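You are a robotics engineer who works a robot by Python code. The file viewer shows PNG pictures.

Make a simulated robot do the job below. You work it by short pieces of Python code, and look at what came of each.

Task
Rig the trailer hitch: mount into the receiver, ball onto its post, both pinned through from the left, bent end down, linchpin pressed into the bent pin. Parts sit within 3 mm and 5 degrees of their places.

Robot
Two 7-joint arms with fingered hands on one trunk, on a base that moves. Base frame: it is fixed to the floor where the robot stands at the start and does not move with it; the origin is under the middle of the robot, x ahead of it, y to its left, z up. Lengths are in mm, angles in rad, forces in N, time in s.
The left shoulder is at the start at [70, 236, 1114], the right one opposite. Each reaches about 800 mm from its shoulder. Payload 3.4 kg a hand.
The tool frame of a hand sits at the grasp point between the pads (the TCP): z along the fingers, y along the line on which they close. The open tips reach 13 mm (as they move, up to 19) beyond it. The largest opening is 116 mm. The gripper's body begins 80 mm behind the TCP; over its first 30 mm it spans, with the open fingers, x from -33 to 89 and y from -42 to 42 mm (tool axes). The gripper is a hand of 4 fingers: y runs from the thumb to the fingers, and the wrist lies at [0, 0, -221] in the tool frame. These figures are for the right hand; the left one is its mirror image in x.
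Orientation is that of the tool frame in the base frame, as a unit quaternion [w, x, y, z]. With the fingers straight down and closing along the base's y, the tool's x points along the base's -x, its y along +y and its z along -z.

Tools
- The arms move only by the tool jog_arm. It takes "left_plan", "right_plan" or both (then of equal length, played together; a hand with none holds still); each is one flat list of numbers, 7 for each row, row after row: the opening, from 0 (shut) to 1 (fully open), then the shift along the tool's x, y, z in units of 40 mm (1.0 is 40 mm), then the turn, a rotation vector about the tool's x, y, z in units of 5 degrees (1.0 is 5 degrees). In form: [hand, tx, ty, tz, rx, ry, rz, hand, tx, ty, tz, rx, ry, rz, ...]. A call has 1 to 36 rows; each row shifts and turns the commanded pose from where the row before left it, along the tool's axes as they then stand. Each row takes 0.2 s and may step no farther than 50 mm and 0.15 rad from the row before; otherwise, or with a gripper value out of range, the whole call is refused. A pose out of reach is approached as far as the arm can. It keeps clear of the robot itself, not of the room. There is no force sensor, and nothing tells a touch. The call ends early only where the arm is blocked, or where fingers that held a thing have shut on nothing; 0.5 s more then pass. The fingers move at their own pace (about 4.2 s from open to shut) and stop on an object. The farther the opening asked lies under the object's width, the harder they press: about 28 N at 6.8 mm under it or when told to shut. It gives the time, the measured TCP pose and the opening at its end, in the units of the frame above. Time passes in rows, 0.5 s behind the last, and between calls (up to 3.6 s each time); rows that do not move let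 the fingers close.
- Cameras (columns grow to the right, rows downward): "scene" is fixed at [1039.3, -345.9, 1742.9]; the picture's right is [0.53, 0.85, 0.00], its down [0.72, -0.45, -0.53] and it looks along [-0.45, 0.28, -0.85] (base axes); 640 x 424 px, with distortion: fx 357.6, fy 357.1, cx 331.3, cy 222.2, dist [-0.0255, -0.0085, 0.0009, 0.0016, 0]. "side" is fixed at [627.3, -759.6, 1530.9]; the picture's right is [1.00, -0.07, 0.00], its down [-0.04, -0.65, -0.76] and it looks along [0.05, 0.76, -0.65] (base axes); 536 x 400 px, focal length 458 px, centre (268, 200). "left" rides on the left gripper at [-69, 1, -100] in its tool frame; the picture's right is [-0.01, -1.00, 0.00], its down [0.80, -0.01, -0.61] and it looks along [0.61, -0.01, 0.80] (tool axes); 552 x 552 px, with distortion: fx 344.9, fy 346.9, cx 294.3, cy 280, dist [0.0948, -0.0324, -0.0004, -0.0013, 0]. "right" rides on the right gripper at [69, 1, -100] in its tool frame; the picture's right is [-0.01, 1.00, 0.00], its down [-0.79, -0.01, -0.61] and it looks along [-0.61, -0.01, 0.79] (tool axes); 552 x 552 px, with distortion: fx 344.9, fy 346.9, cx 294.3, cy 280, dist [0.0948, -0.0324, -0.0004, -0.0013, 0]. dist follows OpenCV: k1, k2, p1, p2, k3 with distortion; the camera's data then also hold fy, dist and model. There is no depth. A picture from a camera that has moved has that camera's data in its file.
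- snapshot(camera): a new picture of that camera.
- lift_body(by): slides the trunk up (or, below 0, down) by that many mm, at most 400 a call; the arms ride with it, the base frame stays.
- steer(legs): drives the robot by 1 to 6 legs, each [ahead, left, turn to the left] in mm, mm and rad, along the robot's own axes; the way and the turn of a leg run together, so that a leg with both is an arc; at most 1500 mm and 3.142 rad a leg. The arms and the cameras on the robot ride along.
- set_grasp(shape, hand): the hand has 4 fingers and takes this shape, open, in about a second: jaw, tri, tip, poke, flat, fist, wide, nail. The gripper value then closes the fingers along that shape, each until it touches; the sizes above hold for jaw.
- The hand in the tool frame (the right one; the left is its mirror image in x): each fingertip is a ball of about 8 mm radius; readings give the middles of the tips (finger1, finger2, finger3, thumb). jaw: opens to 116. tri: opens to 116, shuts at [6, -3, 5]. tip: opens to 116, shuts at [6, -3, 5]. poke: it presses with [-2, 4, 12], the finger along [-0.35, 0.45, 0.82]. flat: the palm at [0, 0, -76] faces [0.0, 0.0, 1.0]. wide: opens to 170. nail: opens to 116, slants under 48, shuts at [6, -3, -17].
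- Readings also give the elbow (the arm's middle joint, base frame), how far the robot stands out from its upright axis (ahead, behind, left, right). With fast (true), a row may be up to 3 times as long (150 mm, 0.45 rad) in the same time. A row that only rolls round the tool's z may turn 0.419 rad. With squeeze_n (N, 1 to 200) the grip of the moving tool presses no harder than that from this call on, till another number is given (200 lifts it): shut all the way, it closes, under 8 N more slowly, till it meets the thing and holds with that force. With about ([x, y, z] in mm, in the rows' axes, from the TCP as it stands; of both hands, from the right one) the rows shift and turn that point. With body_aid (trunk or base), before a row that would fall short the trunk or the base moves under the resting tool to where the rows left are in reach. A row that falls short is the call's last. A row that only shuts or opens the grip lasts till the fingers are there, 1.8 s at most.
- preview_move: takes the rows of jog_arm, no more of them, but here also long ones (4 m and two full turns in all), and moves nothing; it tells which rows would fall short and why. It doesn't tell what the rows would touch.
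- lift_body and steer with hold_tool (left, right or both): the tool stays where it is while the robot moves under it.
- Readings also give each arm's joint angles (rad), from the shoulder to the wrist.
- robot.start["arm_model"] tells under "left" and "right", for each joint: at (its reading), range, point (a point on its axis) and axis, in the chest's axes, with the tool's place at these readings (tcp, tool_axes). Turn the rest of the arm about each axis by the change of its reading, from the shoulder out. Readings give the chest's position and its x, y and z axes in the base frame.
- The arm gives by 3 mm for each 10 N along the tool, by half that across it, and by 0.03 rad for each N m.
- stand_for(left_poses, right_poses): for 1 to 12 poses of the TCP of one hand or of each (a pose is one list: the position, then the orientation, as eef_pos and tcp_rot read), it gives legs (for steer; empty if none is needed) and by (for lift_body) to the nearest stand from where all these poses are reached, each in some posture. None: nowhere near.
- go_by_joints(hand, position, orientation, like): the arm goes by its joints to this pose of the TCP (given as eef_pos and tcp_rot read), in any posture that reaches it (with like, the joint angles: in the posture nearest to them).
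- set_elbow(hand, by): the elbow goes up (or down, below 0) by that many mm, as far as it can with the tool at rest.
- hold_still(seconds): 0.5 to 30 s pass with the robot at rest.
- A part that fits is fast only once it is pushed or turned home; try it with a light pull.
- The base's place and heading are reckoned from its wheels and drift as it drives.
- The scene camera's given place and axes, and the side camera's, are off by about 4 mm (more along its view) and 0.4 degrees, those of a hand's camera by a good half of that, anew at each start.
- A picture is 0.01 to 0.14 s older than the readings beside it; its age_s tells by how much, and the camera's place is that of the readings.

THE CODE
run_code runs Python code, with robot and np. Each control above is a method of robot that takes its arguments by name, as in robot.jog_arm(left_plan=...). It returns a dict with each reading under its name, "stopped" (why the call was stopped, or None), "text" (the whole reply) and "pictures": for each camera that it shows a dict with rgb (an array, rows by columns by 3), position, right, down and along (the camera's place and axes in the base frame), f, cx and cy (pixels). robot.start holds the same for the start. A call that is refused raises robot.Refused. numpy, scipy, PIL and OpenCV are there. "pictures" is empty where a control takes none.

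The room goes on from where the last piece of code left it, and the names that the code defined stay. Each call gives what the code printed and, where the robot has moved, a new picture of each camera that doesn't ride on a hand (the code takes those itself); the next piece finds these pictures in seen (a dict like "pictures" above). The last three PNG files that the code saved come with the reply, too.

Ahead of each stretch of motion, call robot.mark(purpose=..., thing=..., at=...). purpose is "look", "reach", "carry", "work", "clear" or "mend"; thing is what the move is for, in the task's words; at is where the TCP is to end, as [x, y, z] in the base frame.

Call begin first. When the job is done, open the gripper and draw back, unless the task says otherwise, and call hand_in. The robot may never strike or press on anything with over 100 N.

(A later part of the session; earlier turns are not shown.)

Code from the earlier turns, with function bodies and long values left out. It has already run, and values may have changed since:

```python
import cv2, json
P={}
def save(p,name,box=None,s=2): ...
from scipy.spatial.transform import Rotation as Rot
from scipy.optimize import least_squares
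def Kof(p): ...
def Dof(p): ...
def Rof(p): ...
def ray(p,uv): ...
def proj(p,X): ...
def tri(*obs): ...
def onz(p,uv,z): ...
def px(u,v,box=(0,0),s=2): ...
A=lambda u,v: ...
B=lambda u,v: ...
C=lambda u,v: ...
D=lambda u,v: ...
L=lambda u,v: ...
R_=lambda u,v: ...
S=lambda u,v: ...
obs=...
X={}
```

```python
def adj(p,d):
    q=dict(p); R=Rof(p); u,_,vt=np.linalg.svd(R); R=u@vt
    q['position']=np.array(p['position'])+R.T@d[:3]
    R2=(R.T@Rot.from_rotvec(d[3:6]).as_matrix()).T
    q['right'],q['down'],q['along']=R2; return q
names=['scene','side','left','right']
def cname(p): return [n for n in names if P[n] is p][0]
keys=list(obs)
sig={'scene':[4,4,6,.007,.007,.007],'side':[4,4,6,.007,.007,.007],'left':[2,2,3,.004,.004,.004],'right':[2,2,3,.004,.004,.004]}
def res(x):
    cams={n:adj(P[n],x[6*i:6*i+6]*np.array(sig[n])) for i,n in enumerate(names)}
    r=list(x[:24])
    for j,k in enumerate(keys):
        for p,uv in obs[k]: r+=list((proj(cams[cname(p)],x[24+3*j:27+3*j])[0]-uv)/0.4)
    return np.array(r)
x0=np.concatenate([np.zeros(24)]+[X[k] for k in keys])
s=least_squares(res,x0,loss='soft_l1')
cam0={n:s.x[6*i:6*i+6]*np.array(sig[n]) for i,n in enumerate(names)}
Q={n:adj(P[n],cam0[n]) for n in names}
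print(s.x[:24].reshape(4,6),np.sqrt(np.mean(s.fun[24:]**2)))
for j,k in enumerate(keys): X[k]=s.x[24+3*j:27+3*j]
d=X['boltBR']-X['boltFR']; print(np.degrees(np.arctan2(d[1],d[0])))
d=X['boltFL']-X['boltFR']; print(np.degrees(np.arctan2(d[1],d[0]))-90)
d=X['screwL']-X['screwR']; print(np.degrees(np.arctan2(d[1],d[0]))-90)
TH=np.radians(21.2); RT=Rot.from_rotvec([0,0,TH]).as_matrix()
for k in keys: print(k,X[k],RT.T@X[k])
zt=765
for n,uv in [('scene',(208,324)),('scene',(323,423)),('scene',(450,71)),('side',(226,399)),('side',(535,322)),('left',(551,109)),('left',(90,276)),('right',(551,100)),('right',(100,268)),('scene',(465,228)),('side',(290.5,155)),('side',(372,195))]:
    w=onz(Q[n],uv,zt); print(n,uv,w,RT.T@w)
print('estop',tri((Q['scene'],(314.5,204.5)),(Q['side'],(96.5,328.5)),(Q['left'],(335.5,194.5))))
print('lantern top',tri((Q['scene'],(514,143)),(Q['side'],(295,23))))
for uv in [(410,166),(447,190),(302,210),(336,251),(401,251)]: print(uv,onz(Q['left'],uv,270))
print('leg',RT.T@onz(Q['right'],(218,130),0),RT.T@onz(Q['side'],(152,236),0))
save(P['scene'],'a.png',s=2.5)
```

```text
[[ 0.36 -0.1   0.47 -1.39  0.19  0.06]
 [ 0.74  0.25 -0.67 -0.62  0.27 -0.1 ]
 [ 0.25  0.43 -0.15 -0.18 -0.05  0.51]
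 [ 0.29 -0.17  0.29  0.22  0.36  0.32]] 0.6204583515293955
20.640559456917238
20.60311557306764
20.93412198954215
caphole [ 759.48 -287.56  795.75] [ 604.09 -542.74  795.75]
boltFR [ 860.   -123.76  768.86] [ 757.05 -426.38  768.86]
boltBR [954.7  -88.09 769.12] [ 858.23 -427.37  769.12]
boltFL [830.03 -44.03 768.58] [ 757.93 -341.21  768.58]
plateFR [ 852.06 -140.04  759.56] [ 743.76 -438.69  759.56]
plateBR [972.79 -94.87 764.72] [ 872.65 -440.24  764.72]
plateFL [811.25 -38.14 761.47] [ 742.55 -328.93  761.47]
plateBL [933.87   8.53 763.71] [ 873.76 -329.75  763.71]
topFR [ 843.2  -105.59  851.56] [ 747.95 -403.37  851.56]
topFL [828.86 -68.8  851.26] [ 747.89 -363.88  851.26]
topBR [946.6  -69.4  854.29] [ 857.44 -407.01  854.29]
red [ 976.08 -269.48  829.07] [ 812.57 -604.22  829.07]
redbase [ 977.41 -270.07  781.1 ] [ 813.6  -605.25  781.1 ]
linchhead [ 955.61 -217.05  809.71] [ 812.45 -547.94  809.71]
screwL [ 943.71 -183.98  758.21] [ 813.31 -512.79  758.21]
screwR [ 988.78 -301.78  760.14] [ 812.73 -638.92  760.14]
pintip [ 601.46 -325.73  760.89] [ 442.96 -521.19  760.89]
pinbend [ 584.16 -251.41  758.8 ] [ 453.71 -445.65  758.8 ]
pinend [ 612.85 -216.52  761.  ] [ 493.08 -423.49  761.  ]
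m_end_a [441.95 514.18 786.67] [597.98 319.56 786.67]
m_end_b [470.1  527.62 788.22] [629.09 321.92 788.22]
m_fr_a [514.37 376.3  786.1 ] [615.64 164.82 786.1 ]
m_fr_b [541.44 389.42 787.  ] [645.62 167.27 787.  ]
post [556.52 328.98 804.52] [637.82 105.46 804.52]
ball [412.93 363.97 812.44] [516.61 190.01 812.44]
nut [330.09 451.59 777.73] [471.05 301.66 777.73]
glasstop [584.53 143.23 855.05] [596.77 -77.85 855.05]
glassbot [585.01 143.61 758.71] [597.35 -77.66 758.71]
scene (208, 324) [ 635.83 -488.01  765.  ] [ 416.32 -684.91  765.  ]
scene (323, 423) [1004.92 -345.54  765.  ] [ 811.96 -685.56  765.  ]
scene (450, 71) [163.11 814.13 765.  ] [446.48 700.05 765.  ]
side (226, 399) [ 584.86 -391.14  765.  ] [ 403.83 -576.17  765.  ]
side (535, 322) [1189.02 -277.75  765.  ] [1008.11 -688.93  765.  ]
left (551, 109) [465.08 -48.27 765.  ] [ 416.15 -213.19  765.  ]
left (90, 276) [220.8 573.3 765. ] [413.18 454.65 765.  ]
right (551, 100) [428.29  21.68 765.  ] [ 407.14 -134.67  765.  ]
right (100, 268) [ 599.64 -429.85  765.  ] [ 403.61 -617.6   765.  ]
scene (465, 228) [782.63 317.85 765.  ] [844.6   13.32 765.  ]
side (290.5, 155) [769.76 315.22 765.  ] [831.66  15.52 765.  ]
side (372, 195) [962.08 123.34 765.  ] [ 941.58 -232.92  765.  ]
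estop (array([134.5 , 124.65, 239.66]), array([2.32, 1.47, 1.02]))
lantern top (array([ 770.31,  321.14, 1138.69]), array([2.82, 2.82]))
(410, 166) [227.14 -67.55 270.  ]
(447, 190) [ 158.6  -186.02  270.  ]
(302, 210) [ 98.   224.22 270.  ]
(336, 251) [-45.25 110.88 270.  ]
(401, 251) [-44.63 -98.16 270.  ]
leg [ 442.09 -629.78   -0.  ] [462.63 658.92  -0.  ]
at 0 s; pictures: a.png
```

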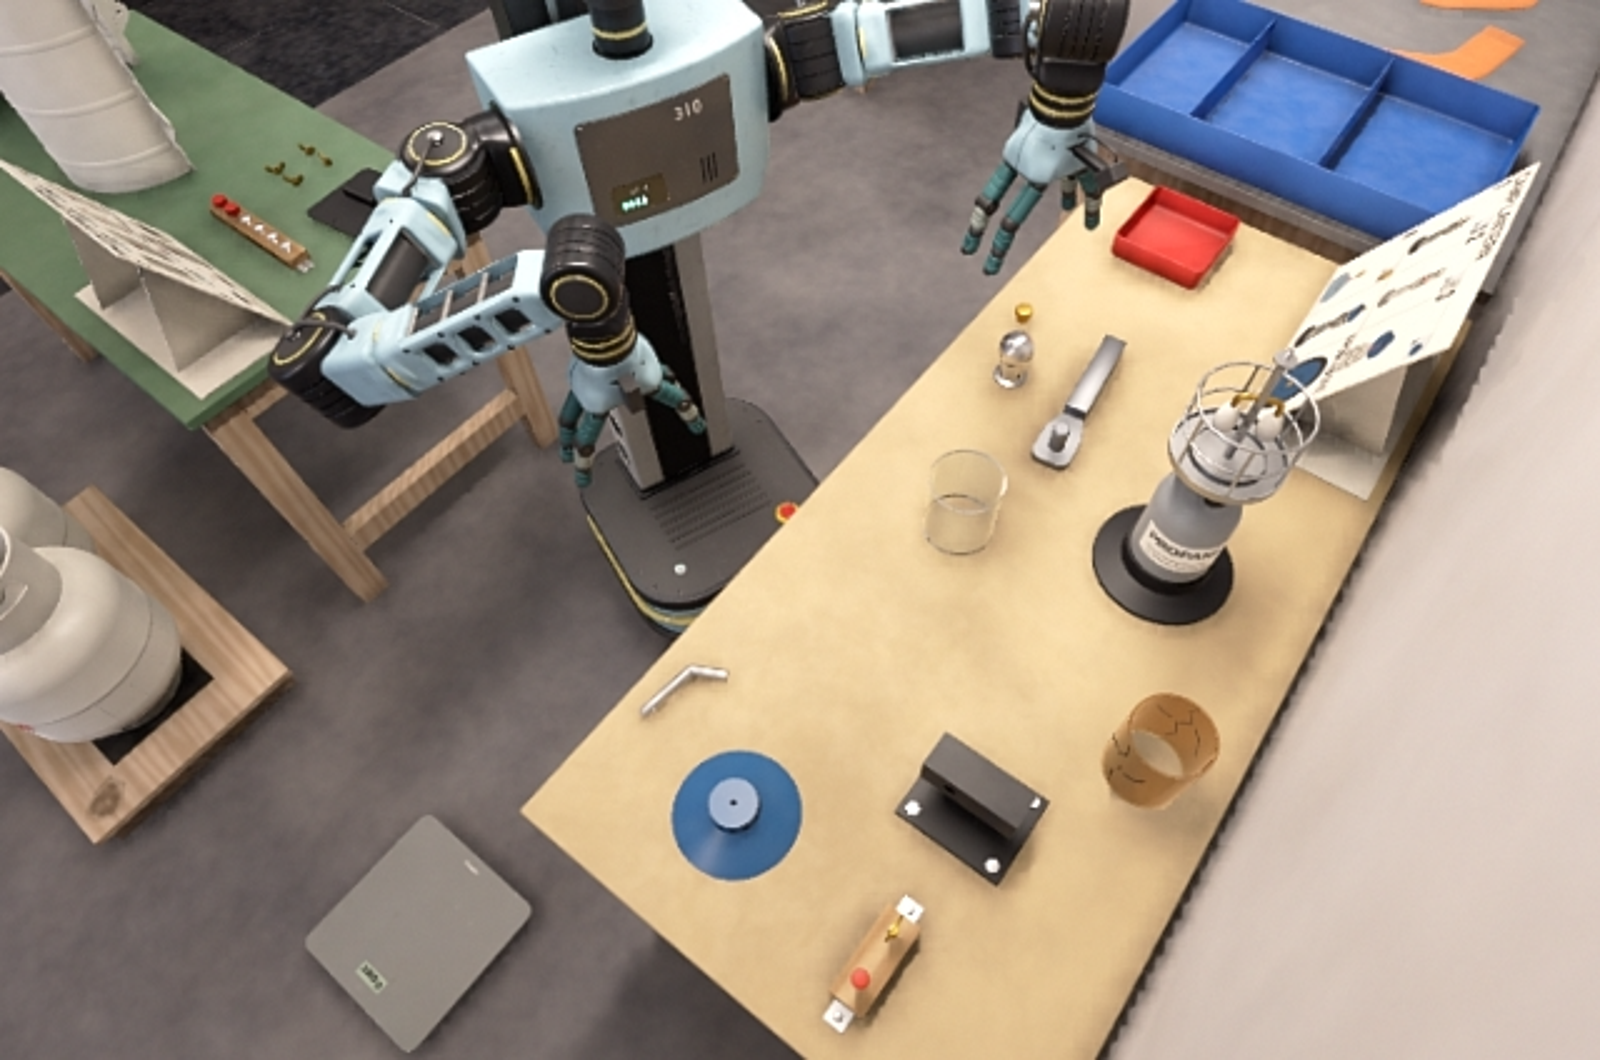

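```python
TH=np.radians(20.8); RT=Rot.from_rotvec([0,0,TH]).as_matrix()
XT={k:RT.T@X[k] for k in X}
for k in XT: print(k,XT[k])
AM=robot.start['arm_model']
def nz(v): v=np.array(v,float); return v/np.linalg.norm(v)
def rv(v): return Rot.from_rotvec(v).as_matrix()
def lg(R): return Rot.from_matrix(R).as_rotvec()
def rod(a,t):
    K=np.array([[0,-a[2],a[1]],[a[2],0,-a[0]],[-a[1],a[0],0]]); return np.eye(3)+np.sin(t)*K+(1-np.cos(t))*K@K
def fk(h,q):
    m=AM[h];R=np.eye(3);t=np.zeros(3);pts=[];axs=[]
    for i in range(7):
        a=nz(m['axis'][i]);p=np.array(m['point'][i])
        pts.append(R@p+t);axs.append(R@a)
        Ri=rod(a,q[i]-m['at'][i]); t=t+R@(p-Ri@p); R=R@Ri
    return R@np.array(m['tcp'])+t,R@np.array(m['tool_axes']).T,np.array(pts),np.array(axs)
def ik(h,p,R,q0,it=60,w=0.15):
    rg=np.array(AM[h]['range']);q=np.clip(np.array(q0,float),rg[:,0],rg[:,1])
    for k in range(it):
        p1,R1,pts,axs=fk(h,q)
        e=np.concatenate([(p-p1)/300,lg(R@R1.T)])
        J=np.vstack([np.cross(axs,p1-pts).T/300,axs.T])
        Ji=J.T@np.linalg.inv(J@J.T+1e-4*np.eye(6))
        g=np.maximum(0,0.5-(q-rg[:,0]))**2-np.maximum(0,0.5-(rg[:,1]-q))**2
        dq=Ji@e+(np.eye(7)-Ji@J)@g*(w*4 if k<it-4 else 0)
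        dq*=min(1,0.3/(np.abs(dq).max()+1e-9))
        q=np.clip(q+dq,rg[:,0],rg[:,1])
    p1,R1,pts,axs=fk(h,q)
    return q,np.linalg.norm(p-p1)+300*np.linalg.norm(lg(R@R1.T)),np.minimum(q-rg[:,0],rg[:,1]-q),pts
def ori(a,cam,h):
    # a: finger direction; cam: side on which the hand camera stands
    z=nz(a);c=np.array(cam,float);c=nz(c-z*(c@z));x=c if h=='right' else -c
    return np.array([x,np.cross(z,x),z]).T
def tilt(az,t,h,flip=False):
    # fingers lean t deg from straight down toward azimuth az; camera on the opposite (under) side
    az=np.radians(az);t=np.radians(t);d=np.array([np.cos(az),np.sin(az),0]);Z=np.array([0,0,1.])
    return ori(d*np.sin(t)-Z*np.cos(t),(-d*np.cos(t)-Z*np.sin(t))*(-1 if flip else 1),h)
def chain(h,stand,poses,q=None,n=6,show=True):
    c=np.array([stand[0]+4,stand[1],stand[2]]);Rs=rv([0,0,np.radians(stand[3] if len(stand)>3 else 0)])
    q=np.array(AM[h]['at']) if q is None else q
    p0,R0,_,_=fk(h,q);out=[]
    for name,p,R in poses:
        p=Rs.T@(np.array(p)-c);R=Rs.T@R;w=lg(R@R0.T);we=0
        for i in range(1,n+1):
            q,e,m,pts=ik(h,p0+(p-p0)*i/n,rv(w*i/n)@R0,q,it=10 if i<n else 30);we=max(we,e)
        if show: print(f"{h} {name:10s} err {e:.1f} (way {we:.1f}) margin {m.min():.2f} j{m.argmin()+1}",q,'elbow',(Rs@pts[3]+c).round(),'wrist',(Rs@pts[5]+c).round())
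        out.append((e,m.min()));p0,R0=p,R
    return out
for st in [(270,-250,1113),(270,-250,1200),(290,-300,1150)]:
    print(st)
    chain('left',st,[('mount',[626,196,776],tilt(97,18,'left')),('ins0',[605,-380,836],tilt(0,18,'left')),('ins1',[712,-380,836],tilt(0,18,'left')),('ball',[515,194,815],tilt(20,0,'left')),('post',[632,-380,886],tilt(90,0,'left'))])
```

```text
caphole [ 607.87 -538.51  795.75]
boltFR [ 760.   -421.08  768.86]
boltBR [ 861.2  -421.36  769.12]
boltFL [ 760.3  -335.91  768.58]
plateFR [ 746.8  -433.49  759.56]
plateBR [ 875.7  -434.14  764.72]
plateFL [ 744.83 -323.74  761.47]
plateBL [ 876.04 -323.65  763.71]
topFR [ 750.75 -398.13  851.56]
topFL [ 750.41 -358.64  851.26]
topBR [ 860.26 -401.02  854.29]
red [ 816.77 -598.53  829.07]
redbase [ 817.81 -599.56  781.1 ]
linchhead [ 816.26 -542.25  809.71]
screwL [ 816.87 -507.1   758.21]
screwR [ 817.17 -633.24  760.14]
pintip [ 446.59 -518.09  760.89]
pinbend [ 456.81 -442.47  758.8 ]
pinend [ 496.02 -420.04  761.  ]
m_end_a [595.73 323.73 786.67]
m_end_b [626.83 326.3  788.22]
m_fr_a [614.47 169.11 786.1 ]
m_fr_b [644.44 171.77 787.  ]
post [637.07 109.91 804.52]
ball [515.27 193.61 812.44]
nut [468.93 304.94 777.73]
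glasstop [597.29 -73.68 855.05]
glassbot [597.88 -73.49 758.71]
(270, -250, 1113)
left mount      err 0.0 (way 0.0) margin 0.45 j3 [ 1.69  1.51 -2.12  2.05 -2.01  1.4  -2.38] elbow [ 384.  257. 1104.] wrist [634. 128. 987.]
left ins0       err 0.0 (way 0.0) margin 0.22 j2 [ 1.6  -0.18 -1.79  1.72 -1.87  1.45 -2.76] elbow [ 605.  -91. 1115.] wrist [ 537. -380. 1047.]
left ins1       err 21.5 (way 21.5) margin 0.00 j7 [ 1.73 -0.2  -1.94  1.39 -1.66  1.22 -3.  ] elbow [ 601.  -95. 1147.] wrist [ 644. -380. 1047.]
left ball       err 333.7 (way 333.7) margin 0.00 j7 [ 1.31  2.1  -1.68  2.33 -1.71  1.24 -3.  ] elbow [ 231.  237. 1140.] wrist [ 515.  194. 1036.]
left post       err 0.0 (way 152.1) margin 0.28 j2 [ 1.5  -0.12 -1.53  1.47 -1.64  1.61 -1.55] elbow [ 608.  -76. 1098.] wrist [ 632. -380. 1108.]
(270, -250, 1200)
left mount      err 0.0 (way 0.0) margin 0.44 j3 [ 1.43  1.34 -2.12  1.87 -2.09  1.16 -2.26] elbow [ 425.  247. 1174.] wrist [634. 128. 987.]
left ins0       err 0.0 (way 0.0) margin 0.20 j2 [ 1.37 -0.2  -1.91  1.61 -2.09  1.39 -2.77] elbow [ 596.  -96. 1139.] wrist [ 537. -380. 1047.]
left ins1       err 12.2 (way 12.2) margin 0.00 j7 [ 1.56 -0.27 -2.08  1.27 -1.77  1.09 -3.  ] elbow [ 597. -112. 1184.] wrist [ 644. -380. 1047.]
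left ball       err 293.8 (way 293.8) margin 0.00 j7 [ 0.93  1.9  -1.66  2.19 -1.85  0.89 -3.  ] elbow [ 291.  254. 1234.] wrist [ 515.  194. 1036.]
left post       err 0.0 (way 112.4) margin 0.27 j2 [ 1.17 -0.13 -1.49  1.41 -1.98  1.63 -1.63] elbow [ 588.  -78. 1100.] wrist [ 632. -380. 1108.]
(290, -300, 1150)
left mount      err 0.0 (way 0.0) margin 0.44 j3 [ 1.59  1.59 -2.12  1.95 -2.07  1.26 -2.49] elbow [ 381.  210. 1136.] wrist [634. 128. 987.]
left ins0       err 0.0 (way 0.0) margin 0.34 j7 [ 1.51 -0.04 -1.86  1.93 -2.02  1.46 -2.66] elbow [ 632. -102. 1127.] wrist [ 537. -380. 1047.]
left ins1       err 0.0 (way 0.0) margin 0.08 j7 [ 1.77 -0.09 -2.07  1.64 -1.73  1.1  -2.92] elbow [ 628. -112. 1192.] wrist [ 644. -380. 1047.]
left ball       err 383.9 (way 383.9) margin 0.00 j7 [ 1.07  2.1  -1.66  2.17 -1.66  1.   -3.  ] elbow [ 259.  186. 1202.] wrist [ 515.  194. 1036.]
left post       err 0.0 (way 198.9) margin 0.36 j6 [ 1.34  0.06 -1.51  1.73 -1.79  1.65 -1.49] elbow [ 629.  -76. 1091.] wrist [ 632. -380. 1108.]
at 0 s; pictures: none, as the robot has not moved
```

```python
def quat(R): x,y,z,w=Rot.from_matrix(R).as_quat(); return [float(w),float(x),float(y),float(z)]
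def mat(q): return Rot.from_quat([q[1],q[2],q[3],q[0]]).as_matrix()
# chest front (symmetry about y=0)
for a,b in [((575,125),(728,72)),((592,222),(735,183)),((520,95),(757,22)),((560,268),(765,200))]:
    o,d1=ray(Q['scene'],px(*a,s=2.5));o,d2=ray(Q['scene'],px(*b,s=2.5))
    s_=least_squares(lambda t:(o+t[0]*d1)*[1,-1,1]-(o+t[1]*d2),[1000,1000]);print(o+s_.x[0]*d1,s_.fun)
for uv in [(172,327),(213,365),(123,375),(116,273),(150,238)]: print(uv,RT.T@onz(Q['scene'],uv,0))
LP=[('mount',[627,196,777],tilt(96,15,'left')),('ins0',[605,-380,838],tilt(0,15,'left')),('ins1',[714,-380,838],tilt(0,15,'left')),('via',[600,-100,950],tilt(70,5,'left')),('ball',[515,194,815],tilt(144,0,'left')),('post',[632,-380,886],tilt(90,0,'left'))]
RP=[('obs',[740,-520,850],tilt(70,20,'right')),('bent',[476,-431,768],tilt(30,0,'right')),('bins0',[803,-265,838],tilt(37,0,'right')),('bins1',[803,-335,838],tilt(37,0,'right')),('via',[760,-500,930],tilt(120,0,'right')),('red',[817,-599,835],tilt(0,65,'right',True)),('via',[700,-450,930],tilt(-45,25,'right',True)),('rins0',[632,-275,845],tilt(-90,25,'right')),('linch',[816,-561,805],tilt(-90,0,'right')),('lins',[785,-429,880],tilt(-90,0,'right'))]
for st in [(280,-280,1170,0),(270,-310,1113,0),(280,-330,1170,10)]:
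    print(st);chain('left',st,LP);chain('right',st,RP)
f=lambda L_:[list(map(float,RT@np.array(p)))+quat(RT@R) for n,p,R in L_ if n!='via']
print(robot.stand_for(left_poses=f(LP[1:]),right_poses=f(RP))['text'])
```

```text
[ 117.3   -95.96 1153.26] [-0.08  0.    0.12]
[  90.82  -98.59 1007.78] [-11.05   0.47  14.13]
[ 106.22 -142.53 1198.28] [-2.65  0.04  4.54]
[  73.01 -150.91  946.17] [-9.96  0.35 12.02]
(172, 327) [ -43.74 -793.36    0.  ]
(213, 365) [ 244.31 -793.04    0.  ]
(123, 375) [  -53.3  -1078.75     0.  ]
(116, 273) [-505.66 -788.95    0.  ]
(150, 238) [-530.58 -542.67    0.  ]
(280, -280, 1170, 0)
left mount      err 0.0 (way 0.0) margin 0.45 j3 [ 1.53  1.51 -2.11  1.91 -2.03  1.18 -2.47] elbow [ 391.  228. 1154.] wrist [633. 139. 991.]
left ins0       err 0.0 (way 0.0) margin 0.27 j7 [ 1.5  -0.1  -1.89  1.79 -1.96  1.38 -2.74] elbow [ 619.  -98. 1143.] wrist [ 548. -380. 1052.]
left ins1       err 13.3 (way 13.3) margin 0.00 j7 [ 1.69 -0.15 -2.06  1.45 -1.67  1.09 -3.  ] elbow [ 617. -110. 1189.] wrist [ 657. -380. 1052.]
left via        err 0.0 (way 0.0) margin 0.07 j4 [ 2.13  0.94 -2.13  2.44 -1.46  1.35 -2.1 ] elbow [ 511.  163. 1254.] wrist [ 593. -118. 1171.]
left ball       err 0.0 (way 22.2) margin 0.33 j4 [ 1.76  2.16 -2.16  2.18 -1.91  1.29 -2.1 ] elbow [ 225.  197. 1130.] wrist [ 515.  194. 1037.]
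left post       err 0.0 (way 0.0) margin 0.36 j2 [ 1.6  -0.04 -1.79  1.61 -1.55  1.35 -1.5 ] elbow [ 623.  -82. 1173.] wrist [ 632. -380. 1108.]
right obs        err 0.0 (way 0.0) margin 0.63 j4 [ 1.03  1.18 -1.3   1.88 -1.63  1.12  0.98] elbow [ 465. -759. 1112.] wrist [ 714. -591. 1058.]
right bent       err 0.0 (way 0.0) margin 0.00 j4 [ 0.68  1.   -1.64  2.51 -2.52  1.49  2.61] elbow [ 456. -732. 1036.] wrist [ 476. -431.  990.]
right bins0      err 0.0 (way 0.0) margin 0.44 j2 [ 1.2   0.04 -1.36  1.04 -1.98  1.55  1.89] elbow [ 609. -500. 1078.] wrist [ 803. -265. 1060.]
right bins1      err 0.0 (way 0.0) margin 0.45 j6 [ 1.19  0.28 -1.36  1.27 -1.95  1.55  1.87] elbow [ 604. -566. 1076.] wrist [ 803. -335. 1060.]
right via        err 0.0 (way 0.0) margin 0.39 j6 [ 1.39  0.9  -1.41  1.77 -1.67  1.62  0.34] elbow [ 541. -712. 1141.] wrist [ 760. -500. 1152.]
right red        err 317.9 (way 317.9) margin 0.00 j5 [ 0.86  1.3  -1.6   2.11 -2.86  0.85  0.28] elbow [ 427. -772. 1104.] wrist [ 597. -573.  948.]
right via        err 0.0 (way 199.2) margin 0.29 j6 [ 1.59  0.74 -1.73  2.2  -1.98  1.72  0.67] elbow [ 572. -680. 1171.] wrist [ 634. -384. 1131.]
right rins0      err 0.0 (way 0.0) margin 0.31 j2 [ 1.55 -0.09 -1.94  1.54 -1.55  1.64 -1.51] elbow [ 621. -466. 1155.] wrist [ 632. -181. 1046.]
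right linch      err 0.0 (way 0.0) margin 0.43 j7 [ 1.51  0.76 -1.95  1.34 -1.51  1.15 -2.58] elbow [ 566. -686. 1148.] wrist [ 816. -561. 1027.]
right lins       err 0.0 (way 0.0) margin 0.67 j3 [ 1.66  0.61 -1.9   1.58 -1.5   1.29 -2.19] elbow [ 591. -650. 1183.] wrist [ 785. -429. 1102.]
(270, -310, 1113, 0)
left mount      err 0.0 (way 0.0) margin 0.36 j7 [ 1.71  1.62 -2.09  1.91 -1.95  1.33 -2.65] elbow [ 355.  200. 1101.] wrist [633. 139. 991.]
left ins0       err 0.0 (way 0.0) margin 0.25 j7 [ 1.7   0.02 -1.85  1.94 -1.8   1.36 -2.75] elbow [ 613.  -96. 1141.] wrist [ 548. -380. 1052.]
left ins1       err 28.3 (way 28.3) margin 0.00 j7 [ 1.82 -0.01 -2.    1.6  -1.59  1.14 -3.  ] elbow [ 608. -104. 1171.] wrist [ 657. -380. 1052.]
left via        err 0.0 (way 0.0) margin 0.11 j4 [ 2.3   1.08 -2.09  2.4  -1.3   1.5  -2.27] elbow [ 463.  155. 1204.] wrist [ 593. -118. 1171.]
left ball       err 0.0 (way 0.0) margin 0.35 j2 [ 1.94  2.21 -2.04  2.14 -1.84  1.55 -2.22] elbow [ 212.  161. 1050.] wrist [ 515.  194. 1037.]
left post       err 0.0 (way 4.3) margin 0.47 j2 [ 1.82  0.06 -1.81  1.71 -1.34  1.32 -1.56] elbow [ 608.  -84. 1177.] wrist [ 632. -380. 1108.]
right obs        err 0.0 (way 0.0) margin 0.60 j4 [ 1.16  1.12 -1.26  1.91 -1.6   1.26  1.09] elbow [ 475. -781. 1064.] wrist [ 714. -591. 1058.]
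right bent       err 44.9 (way 44.9) margin 0.00 j4 [ 0.81  0.87 -1.56  2.51 -2.31  1.68  2.72] elbow [ 485. -736.  977.] wrist [ 492. -431.  975.]
right bins0      err 0.0 (way 0.0) margin 0.33 j2 [ 1.37 -0.07 -1.42  0.91 -1.83  1.58  1.89] elbow [ 607. -499. 1065.] wrist [ 803. -265. 1060.]
right bins1      err 0.0 (way 0.0) margin 0.43 j6 [ 1.38  0.19 -1.45  1.18 -1.78  1.57  1.9 ] elbow [ 610. -571. 1064.] wrist [ 803. -335. 1060.]
right via        err 0.0 (way 0.0) margin 0.36 j6 [ 1.63  0.8  -1.54  1.71 -1.52  1.64  0.39] elbow [ 552. -722. 1128.] wrist [ 760. -500. 1152.]
right red        err 228.1 (way 228.1) margin 0.00 j5 [ 1.22  1.29 -1.83  2.18 -2.86  0.9   0.2 ] elbow [ 434. -801. 1072.] wrist [ 604. -586.  938.]
right via        err 0.0 (way 106.0) margin 0.33 j6 [ 1.86  0.61 -1.8   2.11 -1.73  1.68  0.69] elbow [ 573. -679. 1177.] wrist [ 634. -384. 1131.]
right rins0      err 0.0 (way 0.0) margin 0.22 j2 [ 1.69 -0.18 -1.89  1.44 -1.39  1.68 -1.57] elbow [ 604. -471. 1138.] wrist [ 632. -181. 1046.]
right linch      err 0.0 (way 0.0) margin 0.48 j7 [ 1.63  0.72 -1.95  1.37 -1.45  1.25 -2.52] elbow [ 564. -707. 1118.] wrist [ 816. -561. 1027.]
right lins       err 0.0 (way 0.0) margin 0.63 j6 [ 1.76  0.51 -1.87  1.51 -1.39  1.38 -2.19] elbow [ 589. -657. 1154.] wrist [ 785. -429. 1102.]
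(280, -330, 1170, 10)
left mount      err 0.0 (way 0.0) margin 0.36 j7 [ 1.53  1.23 -2.09  1.65 -1.91  1.13 -2.64] elbow [ 377.  180. 1152.] wrist [633. 139. 991.]
left ins0       err 0.0 (way 0.0) margin 0.18 j7 [ 1.61 -0.13 -1.96  1.84 -1.91  1.25 -2.82] elbow [ 583. -101. 1170.] wrist [ 548. -380. 1052.]
left ins1       err 51.3 (way 51.3) margin 0.00 j7 [ 1.72 -0.21 -2.08  1.45 -1.63  1.03 -3.  ] elbow [ 580. -122. 1195.] wrist [ 657. -380. 1052.]
left via        err 0.0 (way 0.0) margin 0.20 j4 [ 2.13  0.86 -2.14  2.31 -1.44  1.31 -2.33] elbow [ 447.  133. 1263.] wrist [ 593. -118. 1171.]
left ball       err 0.0 (way 0.0) margin 0.42 j3 [ 1.74  1.78 -2.15  1.95 -1.76  1.21 -2.16] elbow [ 232.  177. 1149.] wrist [ 515.  194. 1037.]
left post       err 0.0 (way 0.0) margin 0.33 j2 [ 1.58 -0.07 -1.77  1.61 -1.57  1.37 -1.64] elbow [ 584.  -85. 1167.] wrist [ 632. -380. 1108.]
right obs        err 0.0 (way 0.0) margin 0.44 j4 [ 0.99  1.39 -1.33  2.07 -1.68  1.02  1.17] elbow [ 504. -799. 1134.] wrist [ 714. -591. 1058.]
right bent       err 3.8 (way 19.0) margin 0.00 j4 [ 0.45  0.92 -1.51  2.51 -2.64  1.61  2.77] elbow [ 508. -734. 1002.] wrist [ 477. -431.  988.]
right bins0      err 0.0 (way 0.0) margin 0.41 j6 [ 1.15  0.17 -1.28  1.16 -2.04  1.59  2.03] elbow [ 644. -525. 1066.] wrist [ 803. -265. 1060.]
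right bins1      err 0.0 (way 0.0) margin 0.43 j6 [ 1.14  0.42 -1.3   1.4  -1.97  1.58  2.03] elbow [ 642. -594. 1068.] wrist [ 803. -335. 1060.]
right via        err 0.0 (way 0.0) margin 0.38 j6 [ 1.32  1.07 -1.35  1.95 -1.68  1.62  0.51] elbow [ 581. -747. 1139.] wrist [ 760. -500. 1152.]
right red        err 362.0 (way 362.0) margin 0.00 j5 [ 1.07  1.42 -1.93  2.3  -2.86  1.11  0.41] elbow [ 490. -804. 1130.] wrist [ 585. -571.  959.]
right via        err 0.0 (way 233.7) margin 0.25 j4 [ 1.75  0.76 -1.89  2.27 -1.87  1.68  0.89] elbow [ 631. -680. 1201.] wrist [ 634. -384. 1131.]
right rins0      err 0.0 (way 0.0) margin 0.35 j2 [ 1.56 -0.05 -1.95  1.52 -1.49  1.62 -1.41] elbow [ 651. -464. 1158.] wrist [ 632. -181. 1046.]
right linch      err 0.0 (way 0.0) margin 0.51 j3 [ 1.6   0.97 -2.06  1.57 -1.55  1.11 -2.38] elbow [ 600. -729. 1162.] wrist [ 816. -561. 1027.]
right lins       err 0.0 (way 0.0) margin 0.60 j3 [ 1.72  0.75 -1.97  1.73 -1.51  1.26 -2.02] elbow [ 634. -678. 1192.] wrist [ 785. -429. 1102.]
legs: [[450.0, -75.0, 0.0]]
by: 100.0
at 0 s; pictures: scene, side
```

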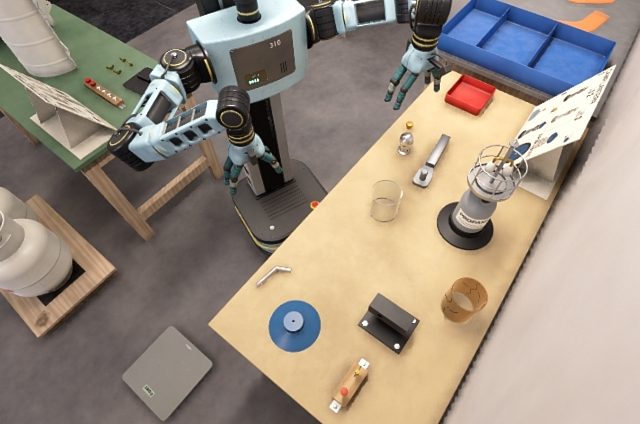

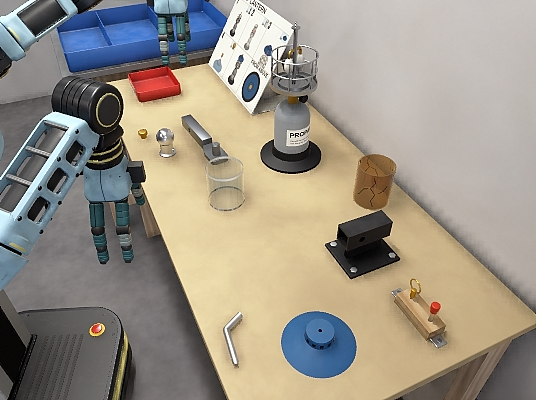

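```python
import itertools,time
LP=[('mount',[627,196,777],tilt(96,15,'left')),('ins0',[605,-380,838],tilt(0,15,'left')),('ins1',[714,-380,838],tilt(0,15,'left')),('via',[650,-100,900],tilt(70,5,'left')),('ball',[515,194,815],tilt(144,0,'left')),('post',[632,-380,886],tilt(90,0,'left'))]
LP2=[('post',[632,-380,886],tilt(90,0,'left')),('red',[828,-609,835],tilt(-40,42,'left',True)),('rins0',[632,-265,836],tilt(-90,48,'left',True))]
RP=[('bent',[498,-419,768],tilt(30,0,'right')),('bins0',[825,-252,838],tilt(37,0,'right')),('linch',[816,-561,805],tilt(90,0,'right')),('lins',[785,-429,880],tilt(90,0,'right'))]
t0=time.time()
for u0,v0,hd in itertools.product([300,340],[-280,-330],[-15,-7,0]):
    st=(u0,v0,1180,hd)
    o=chain('left',st,LP,show=False,n=4)+chain('left',st,LP2,show=False,n=4)[1:]+chain('right',st,RP,show=False,n=4)
    print(st,' '.join(f"{n[0]}:{m:.2f}" if e<1 else f"{n[0]}:X{e:.0f}" for n,(e,m) in zip(LP+LP2[1:]+RP,o)))
print(time.time()-t0)
```

```text
(300, -280, 1180, -15) mount:0.43 ins0:0.49 ins1:0.23 via:X18 ball:0.16 post:0.40 red:0.10 rins0:0.19 bent:0.22 bins0:X234 linch:X1560 lins:X1623
(300, -280, 1180, -7) mount:0.46 ins0:0.39 ins1:0.14 via:0.10 ball:0.24 post:0.52 red:X221 rins0:0.03 bent:0.13 bins0:0.11 linch:0.66 lins:0.48
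(300, -280, 1180, 0) mount:0.49 ins0:0.30 ins1:0.03 via:0.21 ball:0.31 post:0.36 red:X361 rins0:0.05 bent:0.06 bins0:0.38 linch:0.66 lins:0.45
(300, -330, 1180, -15) mount:0.32 ins0:0.31 ins1:0.24 via:X31 ball:0.17 post:0.39 red:0.34 rins0:X707 bent:0.30 bins0:X351 linch:X1520 lins:X1519
(300, -330, 1180, -7) mount:0.36 ins0:0.41 ins1:0.17 via:0.07 ball:0.24 post:0.55 red:0.12 rins0:X231 bent:0.22 bins0:X210 linch:X1477 lins:X1361
(300, -330, 1180, 0) mount:0.38 ins0:0.34 ins1:0.08 via:0.18 ball:0.37 post:0.53 red:X110 rins0:X93 bent:0.15 bins0:0.15 linch:0.63 lins:0.44
(340, -280, 1180, -15) mount:0.36 ins0:0.43 ins1:0.32 via:X114 ball:0.17 post:0.36 red:0.15 rins0:0.08 bent:0.12 bins0:X2 linch:0.66 lins:0.48
(340, -280, 1180, -7) mount:0.39 ins0:0.38 ins1:0.24 via:X30 ball:0.19 post:0.43 red:X91 rins0:0.17 bent:0.04 bins0:0.28 linch:0.65 lins:0.46
(340, -280, 1180, 0) mount:0.44 ins0:0.28 ins1:0.15 via:0.06 ball:0.24 post:0.36 red:X303 rins0:0.18 bent:X9 bins0:0.45 linch:0.66 lins:0.44
(340, -330, 1180, -15) mount:0.33 ins0:0.26 ins1:0.33 via:X133 ball:0.16 post:0.32 red:0.35 rins0:0.08 bent:0.21 bins0:X95 linch:0.63 lins:0.46
(340, -330, 1180, -7) mount:0.36 ins0:0.35 ins1:0.26 via:X53 ball:0.19 post:0.44 red:0.16 rins0:X346 bent:0.14 bins0:0.05 linch:0.63 lins:0.45
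(340, -330, 1180, 0) mount:0.39 ins0:0.42 ins1:0.20 via:0.03 ball:0.28 post:0.53 red:X23 rins0:X100 bent:0.08 bins0:0.29 linch:0.62 lins:0.42
3.698259115219116
at 0 s; pictures: none, as the robot has not moved
```

```python
def rins(al,roll):
    return rv([0,-np.radians(roll),0])@tilt(-90,90-al,'right',True)
for st in [(320,-300,1180,0),(320,-300,1113,0),(330,-290,1150,-3)]:
  for al,roll,az in [(50,0,10),(50,20,10)]:
    print(st,al,roll)
    RP=[('bent',[498,-419,768],tilt(30,0,'right')),('bins0',[825,-252,838],tilt(37,0,'right')),('via',[760,-500,930],tilt(20,20,'right')),('red',[826,-599,836],tilt(az,al,'right')),('via',[780,-500,920],tilt(50,10,'right')),('rins0',[632,-310,860],rins(al,roll)),('rins1',[632,-365,860],rins(al,roll)),('via',[760,-500,930],tilt(180,0,'right')),('linch',[816,-561,805],tilt(-90,0,'right')),('lins',[785,-429,880],tilt(-90,0,'right'))]
    chain('right',st,RP)
  chain('left',st,LP)
```

```text
18. 1121.]
left ball       err 0.0 (way 0.0) margin 0.32 j2 [ 1.58  2.24 -2.08  2.17 -1.88  1.16 -2.2 ] elbow [ 240.  165. 1165.] wrist [ 515.  194. 1037.]
left post       err 0.0 (way 57.9) margin 0.43 j2 [ 1.55  0.03 -1.78  1.8  -1.64  1.38 -1.36] elbow [ 665.  -83. 1168.] wrist [ 632. -380. 1108.]
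(320, -300, 1113, 0) 50 0
right bent       err 85.2 (way 88.5) margin 0.00 j4 [ 0.75  0.86 -1.61  2.51 -2.4   1.72  2.78] elbow [ 528. -724.  967.] wrist [ 524. -419.  960.]
right bins0      err 0.0 (way 0.0) margin 0.40 j2 [ 1.35 -0.   -1.43  1.1  -1.83  1.6   2.01] elbow [ 659. -508. 1059.] wrist [ 825. -252. 1060.]
right via        err 0.0 (way 0.0) margin 0.25 j4 [ 1.33  1.17 -1.23  2.26 -1.8   1.46  2.3 ] elbow [ 522. -777. 1092.] wrist [ 689. -526. 1138.]
right red        err 0.0 (way 0.0) margin 0.15 j5 [ 0.87  1.48 -1.34  2.2  -2.71  0.63  2.69] elbow [ 435. -806. 1085.] wrist [ 659. -628.  978.]
right via        err 0.0 (way 0.0) margin 0.43 j6 [ 1.34  1.01 -1.23  1.98 -1.64  1.58  1.64] elbow [ 556. -754. 1085.] wrist [ 755. -529. 1138.]
right rins0      err 0.0 (way 0.0) margin 0.14 j2 [ 1.82 -0.26 -2.01  1.58 -1.2   1.77  1.7 ] elbow [ 643. -440. 1166.] wrist [ 632. -168. 1030.]
right rins1      err 0.0 (way 0.0) margin 0.29 j2 [ 1.92 -0.11 -2.08  1.8  -1.19  1.67  1.71] elbow [ 648. -480. 1192.] wrist [ 632. -223. 1030.]
right via        err 0.0 (way 0.0) margin 0.56 j3 [ 2.05  0.89 -2.01  1.95 -1.31  1.42 -0.6 ] elbow [ 567. -732. 1191.] wrist [ 760. -500. 1152.]
right linch      err 0.0 (way 0.0) margin 0.50 j3 [ 1.74  0.87 -2.06  1.65 -1.48  1.2  -2.41] elbow [ 585. -729. 1133.] wrist [ 816. -561. 1027.]
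right lins       err 0.0 (way 0.0) margin 0.62 j3 [ 1.85  0.63 -1.95  1.78 -1.38  1.33 -2.06] elbow [ 620. -676. 1170.] wrist [ 785. -429. 1102.]
(320, -300, 1113, 0) 50 20
right bent       err 85.2 (way 88.5) margin 0.00 j4 [ 0.75  0.86 -1.61  2.51 -2.4   1.72  2.78] elbow [ 528. -724.  967.] wrist [ 524. -419.  960.]
right bins0      err 0.0 (way 0.0) margin 0.40 j2 [ 1.35 -0.   -1.43  1.1  -1.83  1.6   2.01] elbow [ 659. -508. 1059.] wrist [ 825. -252. 1060.]
right via        err 0.0 (way 0.0) margin 0.25 j4 [ 1.33  1.17 -1.23  2.26 -1.8   1.46  2.3 ] elbow [ 522. -777. 1092.] wrist [ 689. -526. 1138.]
right red        err 0.0 (way 0.0) margin 0.15 j5 [ 0.87  1.48 -1.34  2.2  -2.71  0.63  2.69] elbow [ 435. -806. 1085.] wrist [ 659. -628.  978.]
right via        err 0.0 (way 0.0) margin 0.43 j6 [ 1.34  1.01 -1.23  1.98 -1.64  1.58  1.64] elbow [ 556. -754. 1085.] wrist [ 755. -529. 1138.]
right rins0      err 0.0 (way 0.0) margin 0.08 j2 [ 1.84 -0.32 -2.01  1.71 -1.38  1.8   2.05] elbow [ 636. -425. 1170.] wrist [ 574. -168. 1019.]
right rins1      err 0.0 (way 0.0) margin 0.22 j2 [ 1.93 -0.18 -2.06  1.94 -1.38  1.71  2.09] elbow [ 643. -463. 1194.] wrist [ 574. -223. 1019.]
right via        err 0.0 (way 0.0) margin 0.50 j3 [ 2.09  0.88 -2.06  1.95 -1.29  1.39 -0.61] elbow [ 566. -730. 1199.] wrist [ 760. -500. 1152.]
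right linch      err 0.0 (way 0.0) margin 0.47 j3 [ 1.76  0.86 -2.09  1.65 -1.47  1.19 -2.41] elbow [ 586. -728. 1137.] wrist [ 816. -561. 1027.]
right lins       err 0.0 (way 0.0) margin 0.59 j3 [ 1.88  0.63 -1.98  1.78 -1.37  1.31 -2.07] elbow [ 620. -675. 1174.] wrist [ 785. -429. 1102.]
left mount      err 0.0 (way 0.0) margin 0.37 j7 [ 1.69  1.8  -2.09  2.1  -2.04  1.36 -2.63] elbow [ 355.  208. 1095.] wrist [633. 139. 991.]
left ins0       err 0.0 (way 36.9) margin 0.36 j2 [ 1.58 -0.04 -1.77  2.01 -1.88  1.51 -2.62] elbow [ 663. -104. 1110.] wrist [ 548. -380. 1052.]
left ins1       err 0.0 (way 0.0) margin 0.07 j7 [ 1.79 -0.02 -1.93  1.73 -1.67  1.22 -2.93] elbow [ 659.  -96. 1164.] wrist [ 657. -380. 1052.]
left via        err 0.0 (way 0.0) margin 0.09 j4 [ 2.09  1.05 -2.07  2.42 -1.48  1.43 -2.19] elbow [ 535.  160. 1181.] wrist [ 643. -118. 1121.]
left ball       err 0.0 (way 36.3) margin 0.21 j2 [ 1.65  2.36 -1.89  2.27 -1.78  1.41 -2.26] elbow [ 218.  149. 1090.] wrist [ 515.  194. 1037.]
left post       err 0.0 (way 131.6) margin 0.45 j2 [ 1.69  0.05 -1.68  1.83 -1.48  1.44 -1.37] elbow [ 664.  -79. 1144.] wrist [ 632. -380. 1108.]
(330, -290, 1150, -3) 50 0
right bent       err 27.9 (way 58.4) margin 0.00 j4 [ 0.74  0.85 -1.72  2.51 -2.51  1.62  2.72] elbow [ 511. -724.  999.] wrist [ 505. -420.  979.]
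right bins0      err 0.0 (way 0.0) margin 0.35 j2 [ 1.26 -0.05 -1.42  1.08 -1.92  1.56  1.97] elbow [ 650. -502. 1071.] wrist [ 825. -252. 1060.]
right via        err 0.0 (way 0.0) margin 0.26 j4 [ 1.18  1.13 -1.2   2.25 -1.91  1.42  2.26] elbow [ 511. -772. 1107.] wrist [ 689. -526. 1138.]
right red        err 0.0 (way 0.0) margin 0.07 j5 [ 0.53  1.36 -1.05  2.11 -2.79  0.59  2.63] elbow [ 428. -794. 1088.] wrist [ 659. -628.  978.]
right via        err 0.0 (way 0.0) margin 0.42 j6 [ 1.14  0.95 -1.11  1.97 -1.76  1.58  1.59] elbow [ 546. -745. 1087.] wrist [ 755. -529. 1138.]
right rins0      err 0.0 (way 0.0) margin 0.11 j2 [ 1.68 -0.29 -2.02  1.55 -1.34  1.78  1.72] elbow [ 648. -440. 1166.] wrist [ 632. -168. 1030.]
right rins1      err 0.0 (way 0.0) margin 0.26 j2 [ 1.77 -0.14 -2.09  1.77 -1.33  1.69  1.74] elbow [ 656. -480. 1191.] wrist [ 632. -223. 1030.]
right via        err 0.0 (way 0.0) margin 0.53 j3 [ 1.97  0.85 -2.04  1.95 -1.38  1.33 -0.61] elbow [ 567. -727. 1218.] wrist [ 760. -500. 1152.]
right linch      err 0.0 (way 0.0) margin 0.48 j3 [ 1.66  0.79 -2.08  1.59 -1.51  1.12 -2.43] elbow [ 589. -718. 1156.] wrist [ 816. -561. 1027.]
right lins       err 0.0 (way 0.0) margin 0.58 j3 [ 1.79  0.58 -1.98  1.76 -1.44  1.26 -2.07] elbow [ 621. -670. 1192.] wrist [ 785. -429. 1102.]
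(330, -290, 1150, -3) 50 20
right bent       err 27.9 (way 58.4) margin 0.00 j4 [ 0.74  0.85 -1.72  2.51 -2.51  1.62  2.72] elbow [ 511. -724.  999.] wrist [ 505. -420.  979.]
right bins0      err 0.0 (way 0.0) margin 0.35 j2 [ 1.26 -0.05 -1.42  1.08 -1.92  1.56  1.97] elbow [ 650. -502. 1071.] wrist [ 825. -252. 1060.]
right via        err 0.0 (way 0.0) margin 0.26 j4 [ 1.18  1.13 -1.2   2.25 -1.91  1.42  2.26] elbow [ 511. -772. 1107.] wrist [ 689. -526. 1138.]
right red        err 0.0 (way 0.0) margin 0.07 j5 [ 0.53  1.36 -1.05  2.11 -2.79  0.59  2.63] elbow [ 428. -794. 1088.] wrist [ 659. -628.  978.]
right via        err 0.0 (way 0.0) margin 0.42 j6 [ 1.14  0.95 -1.11  1.97 -1.76  1.58  1.59] elbow [ 546. -745. 1087.] wrist [ 755. -529. 1138.]
right rins0      err 0.0 (way 0.0) margin 0.05 j2 [ 1.69 -0.35 -2.04  1.69 -1.52  1.82  2.07] elbow [ 642. -425. 1168.] wrist [ 574. -168. 1019.]
right rins1      err 0.0 (way 0.0) margin 0.19 j2 [ 1.78 -0.21 -2.1   1.91 -1.52  1.74  2.12] elbow [ 652. -462. 1191.] wrist [ 574. -223. 1019.]
right via        err 0.0 (way 0.0) margin 0.47 j3 [ 2.03  0.83 -2.1   1.95 -1.35  1.3  -0.62] elbow [ 567. -724. 1227.] wrist [ 760. -500. 1152.]
right linch      err 0.0 (way 0.0) margin 0.46 j3 [ 1.67  0.79 -2.1   1.59 -1.49  1.11 -2.44] elbow [ 589. -717. 1158.] wrist [ 816. -561. 1027.]
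right lins       err 0.0 (way 0.0) margin 0.57 j3 [ 1.8   0.58 -2.    1.76 -1.43  1.25 -2.07] elbow [ 621. -669. 1195.] wrist [ 785. -429. 1102.]
left mount      err 0.0 (way 0.0) margin 0.40 j4 [ 1.57  1.85 -2.12  2.11 -2.12  1.24 -2.56] elbow [ 375.  214. 1135.] wrist [633. 139. 991.]
left ins0       err 0.0 (way 30.3) margin 0.36 j2 [ 1.43 -0.04 -1.82  1.99 -2.02  1.55 -2.57] elbow [ 679. -110. 1106.] wrist [ 548. -380. 1052.]
left ins1       err 0.0 (way 0.0) margin 0.16 j7 [ 1.69 -0.01 -1.97  1.74 -1.78  1.22 -2.84] elbow [ 684. -102. 1174.] wrist [ 657. -380. 1052.]
left via        err 0.0 (way 0.0) margin 0.02 j4 [ 1.97  1.1  -2.1   2.49 -1.64  1.41 -2.08] elbow [ 565.  167. 1194.] wrist [ 643. -118. 1121.]
left ball       err 0.0 (way 77.9) margin 0.19 j2 [ 1.36  2.38 -1.91  2.28 -1.78  1.11 -2.22] elbow [ 247.  160. 1178.] wrist [ 515.  194. 1037.]
left post       err 0.0 (way 167.1) margin 0.47 j6 [ 1.47  0.07 -1.63  1.86 -1.68  1.54 -1.3 ] elbow [ 686.  -80. 1121.] wrist [ 632. -380. 1108.]
at 0 s; pictures: none, as the robot has not moved
```

```python
from scipy.interpolate import CubicSpline, PchipInterpolator
from scipy.spatial.transform import RotationSpline
last=robot.start
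def meas(h,r=None):
    r=r or last
    return RT.T@np.array(r[h+'_eef_pos'],float),RT.T@mat(r[h+'_tcp_rot'])
CMD={h:list(meas(h))+[1.0] for h in ['left','right']}
def path(h,wps,n=None,v=38,w=0.125,ease=True):
    # wps: list of (p,R) in the table frame
    ps=[CMD[h][0]]+[np.array(a[0],float) for a in wps];Rs=[CMD[h][1]]+[a[1] for a in wps]
    d=[max(np.linalg.norm(ps[i+1]-ps[i])/v,np.linalg.norm(lg(Rs[i+1]@Rs[i].T))/w,1e-3) for i in range(len(wps))]
    s=np.concatenate([[0],np.cumsum(d)])
    if n is None: n=int(np.ceil(s[-1]*(1.0 if len(wps)==1 else 1.08)+(1 if ease and s[-1]>2 else 0)))
    wt=np.ones(n)
    if ease and n>2: wt[0]=wt[-1]=0.5
    t=np.minimum(np.cumsum(wt)/wt.sum()*s[-1],s[-1])
    pp=PchipInterpolator(s,np.array(ps))(t)
    out=[]
    for p,ti in zip(pp,t):
        i=min(np.searchsorted(s,ti,side='right')-1,len(d)-1)
        out.append((p,rv(lg(Rs[i+1]@Rs[i].T)*(ti-s[i])/d[i])@Rs[i]))
    return out
def rows(h,poses,g=None):
    p,R,g0=CMD[h];g=g0 if g is None else g
    gs=list(g) if np.ndim(g) else [g]*len(poses);o=[]
    for (p1,R1),gi in zip(poses,gs):
        o+=[float(gi)]+list(map(float,R.T@(p1-p)/40))+list(map(float,np.degrees(lg(R.T@R1))/5));p,R=p1,R1
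    return o,[np.array(p),R,gs[-1]]
def report(hs=('left','right')):
    for h in hs:
        p,R=meas(h);print(h,'at',p,'off',p-CMD[h][0],'rot off deg',np.degrees(lg(R@CMD[h][1].T)),'w',last[h+'_gripper_width'],'q',np.array(last[h+'_joint angles']),'elbow',(RT.T@last[h+'_elbow']).round())
    print('t',last['time'],'stopped',last['stopped'],'chest',RT.T@last['chest position'])
def go(left=None,right=None,gl=None,gr=None,preview=False,**kw):
    global last
    n=max(len(x) for x in (left,right) if x);a={};new={}
    for h,ps,g in (('left',left,gl),('right',right,gr)):
        if ps:
            ps=list(ps)+[ps[-1]]*(n-len(ps))
            if np.ndim(g): g=list(g)+[g[-1]]*(n-len(g))
            a[h+'_plan'],new[h]=rows(h,ps,g)
    if preview:
        r=robot.preview_move(**a);print(n,'rows:',r['text']);return r
    r=robot.jog_arm(**a,**kw);last=r;CMD.update(new);report(list(new))
    if r['stopped'] or 'short' in r['text']: print(r['text'])
    return r
def mark(purpose,thing,p): robot.mark(purpose=purpose,thing=thing,at=[float(x) for x in RT@np.array(p,float)])
SN={}
def toT(p):
    q=dict(p)
    for k in ['position','right','down','along']: q[k]=RT.T@np.array(p[k])
    return q
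def snap(c,name,n=3):
    ims=[]
    for i in range(n):
        r=robot.snapshot(camera=c);ims.append(r['pictures'][c]['rgb'].astype(float))
    p=toT(r['pictures'][c]);p['rgb']=np.mean(ims,0);p['cam']=c;p['name']=name
    p['read']={k:v for k,v in (r if 'left_eef_pos' in r else last).items() if k!='pictures'}
    p['cmd']={h:list(CMD[h]) for h in CMD}
    SN[name]=p;return p
for c in names: snap(c,c+'0')
print(robot.snapshot(camera='left')['text'])
print(np.abs(SN['left0']['rgb']-P['left']['rgb']).mean())
e=(XT['m_end_a']+XT['m_end_b'])/2;f_=(XT['m_fr_a']+XT['m_fr_b'])/2;print(e,f_,np.degrees(np.arctan2(*(e-f_)[1::-1])),np.linalg.norm(e-f_))
Rm=tilt(96.7,15,'left');pm=np.array([626.5,197,777.])
pa=path('left',[(pm-Rm[:,2]*90,Rm),(pm,Rm)])
go(left=pa,gl=0.6,preview=True)
chain('left',(0,0,1113,-20.8),[('pre',pm-Rm[:,2]*90,Rm),('m',pm,Rm)])
```

```text
taken
6.453885300707134
[611.28 325.01 787.45] [629.46 170.44 786.55] 96.70639660345162 155.6363229795503
14 rows: every row is in reach
left fingertips at the last pose, as now bent (base frame): [[581.0, 422.0, 768.0], [564.0, 455.0, 778.0], [447.0, 394.0, 778.0], [464.0, 361.0, 768.0]]
left pre        err 0.0 (way 0.0) margin 0.47 j6 [ 1.79  0.84 -2.03  1.31 -1.51  1.53 -2.24] elbow [ 403.  302. 1144.] wrist [ 636.  117. 1078.]
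left m          err 0.0 (way 0.0) margin 0.49 j3 [ 1.62  0.85 -2.07  1.25 -1.56  1.35 -2.25] elbow [ 404.  302. 1111.] wrist [633. 140. 991.]
at 0 s; pictures: scene, side
```

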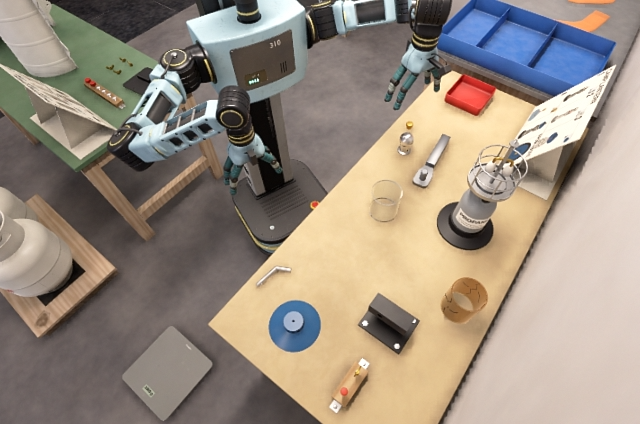

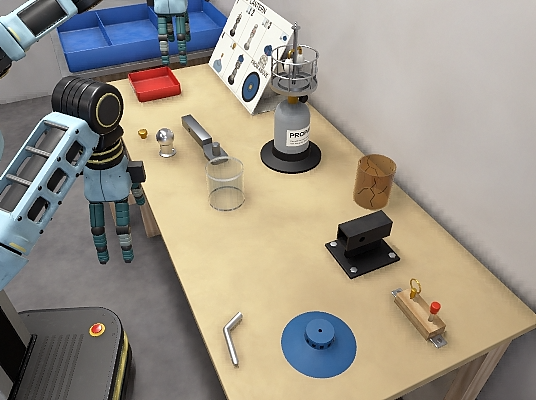

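```python
mark('reach','mount',pm)
pa=path('left',[(pm-Rm[:,2]*85,Rm)])
print(len(pa))
gs=np.linspace(1,0.6,len(pa)+1)[1:]
r=go(left=pa[:8],gl=gs[:8]);print(r['text'])
p=snap('left','l1');save(p,'a.png')
print({k:v for k,v in p.items() if k not in('rgb','read','cmd')})
```

```text
10
left at [617.44 157.4  901.7 ] off [ 1.51  1.94 -0.44] rot off deg [-0.07 -0.02  0.1 ] w 78.8 q [ 1.74  0.9  -1.8   1.37 -1.56  1.68 -2.02] elbow [ 398.  314. 1140.]
t 3.0 stopped None chest [   3.08   -1.17 1112.5 ]
time: 3.0
left_eef_pos: [521.3, 366.4, 901.7]
left_tcp_rot: [-0.094, 0.435, 0.894, 0.057]
left_gripper_width: 78.8
left_shape: jaw
left_fingertips: [[-19.8, 46.9, 4.1], [18.5, 46.9, 3.9], [18.5, -47.0, 3.8], [-19.1, -47.1, 4.8]]
left_joint angles: [1.744, 0.901, -1.805, 1.374, -1.562, 1.681, -2.023]
left_elbow: [260.2, 434.9, 1139.8]
right_eef_pos: [429.5, -200.8, 1007.3]
right_tcp_rot: [-0.001, 0.0, 1.0, 0.001]
right_gripper_width: 115.9
right_shape: jaw
right_fingertips: [[19.2, 66.1, 5.0], [-17.9, 65.9, 5.4], [-18.2, -65.6, 5.0], [19.1, -65.6, 5.2]]
right_joint angles: [1.419, 0.857, -1.019, 1.932, -1.51, 2.012, 2.632]
right_elbow: [266.3, -428.2, 1099.0]
left joints allow a turn about the tool's z of: [0.873, -4.887]
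trunk travel left (down, up): [-621.0, 319.0]
robot x, y, heading: [0.1, -0.6, 0.0]
stands out: [602.0, 263.0, 500.0, 501.0]
chest position: [3.3, -0.0, 1112.5]
chest axes: [[1.0, 0.0, -0.0029], [0.0, 1.0, -0.0003], [0.0029, 0.0003, 1.0]]
{'position': array([641.37,  73.97, 985.2 ]), 'right': array([-0.95, -0.3 , -0.02]), 'down': array([-0.21,  0.61,  0.76]), 'along': array([-0.22,  0.73, -0.65]), 'f': 344.9, 'cx': 294.3, 'cy': 280.0, 'fy': 346.9, 'dist': array([ 0.09, -0.03, -0.  , -0.  ,  0.  ]), 'model': 'radial', 'age_s': 0.082, 'cam': 'left', 'name': 'l1'}
at 3 s; pictures: scene, side, a.png
```

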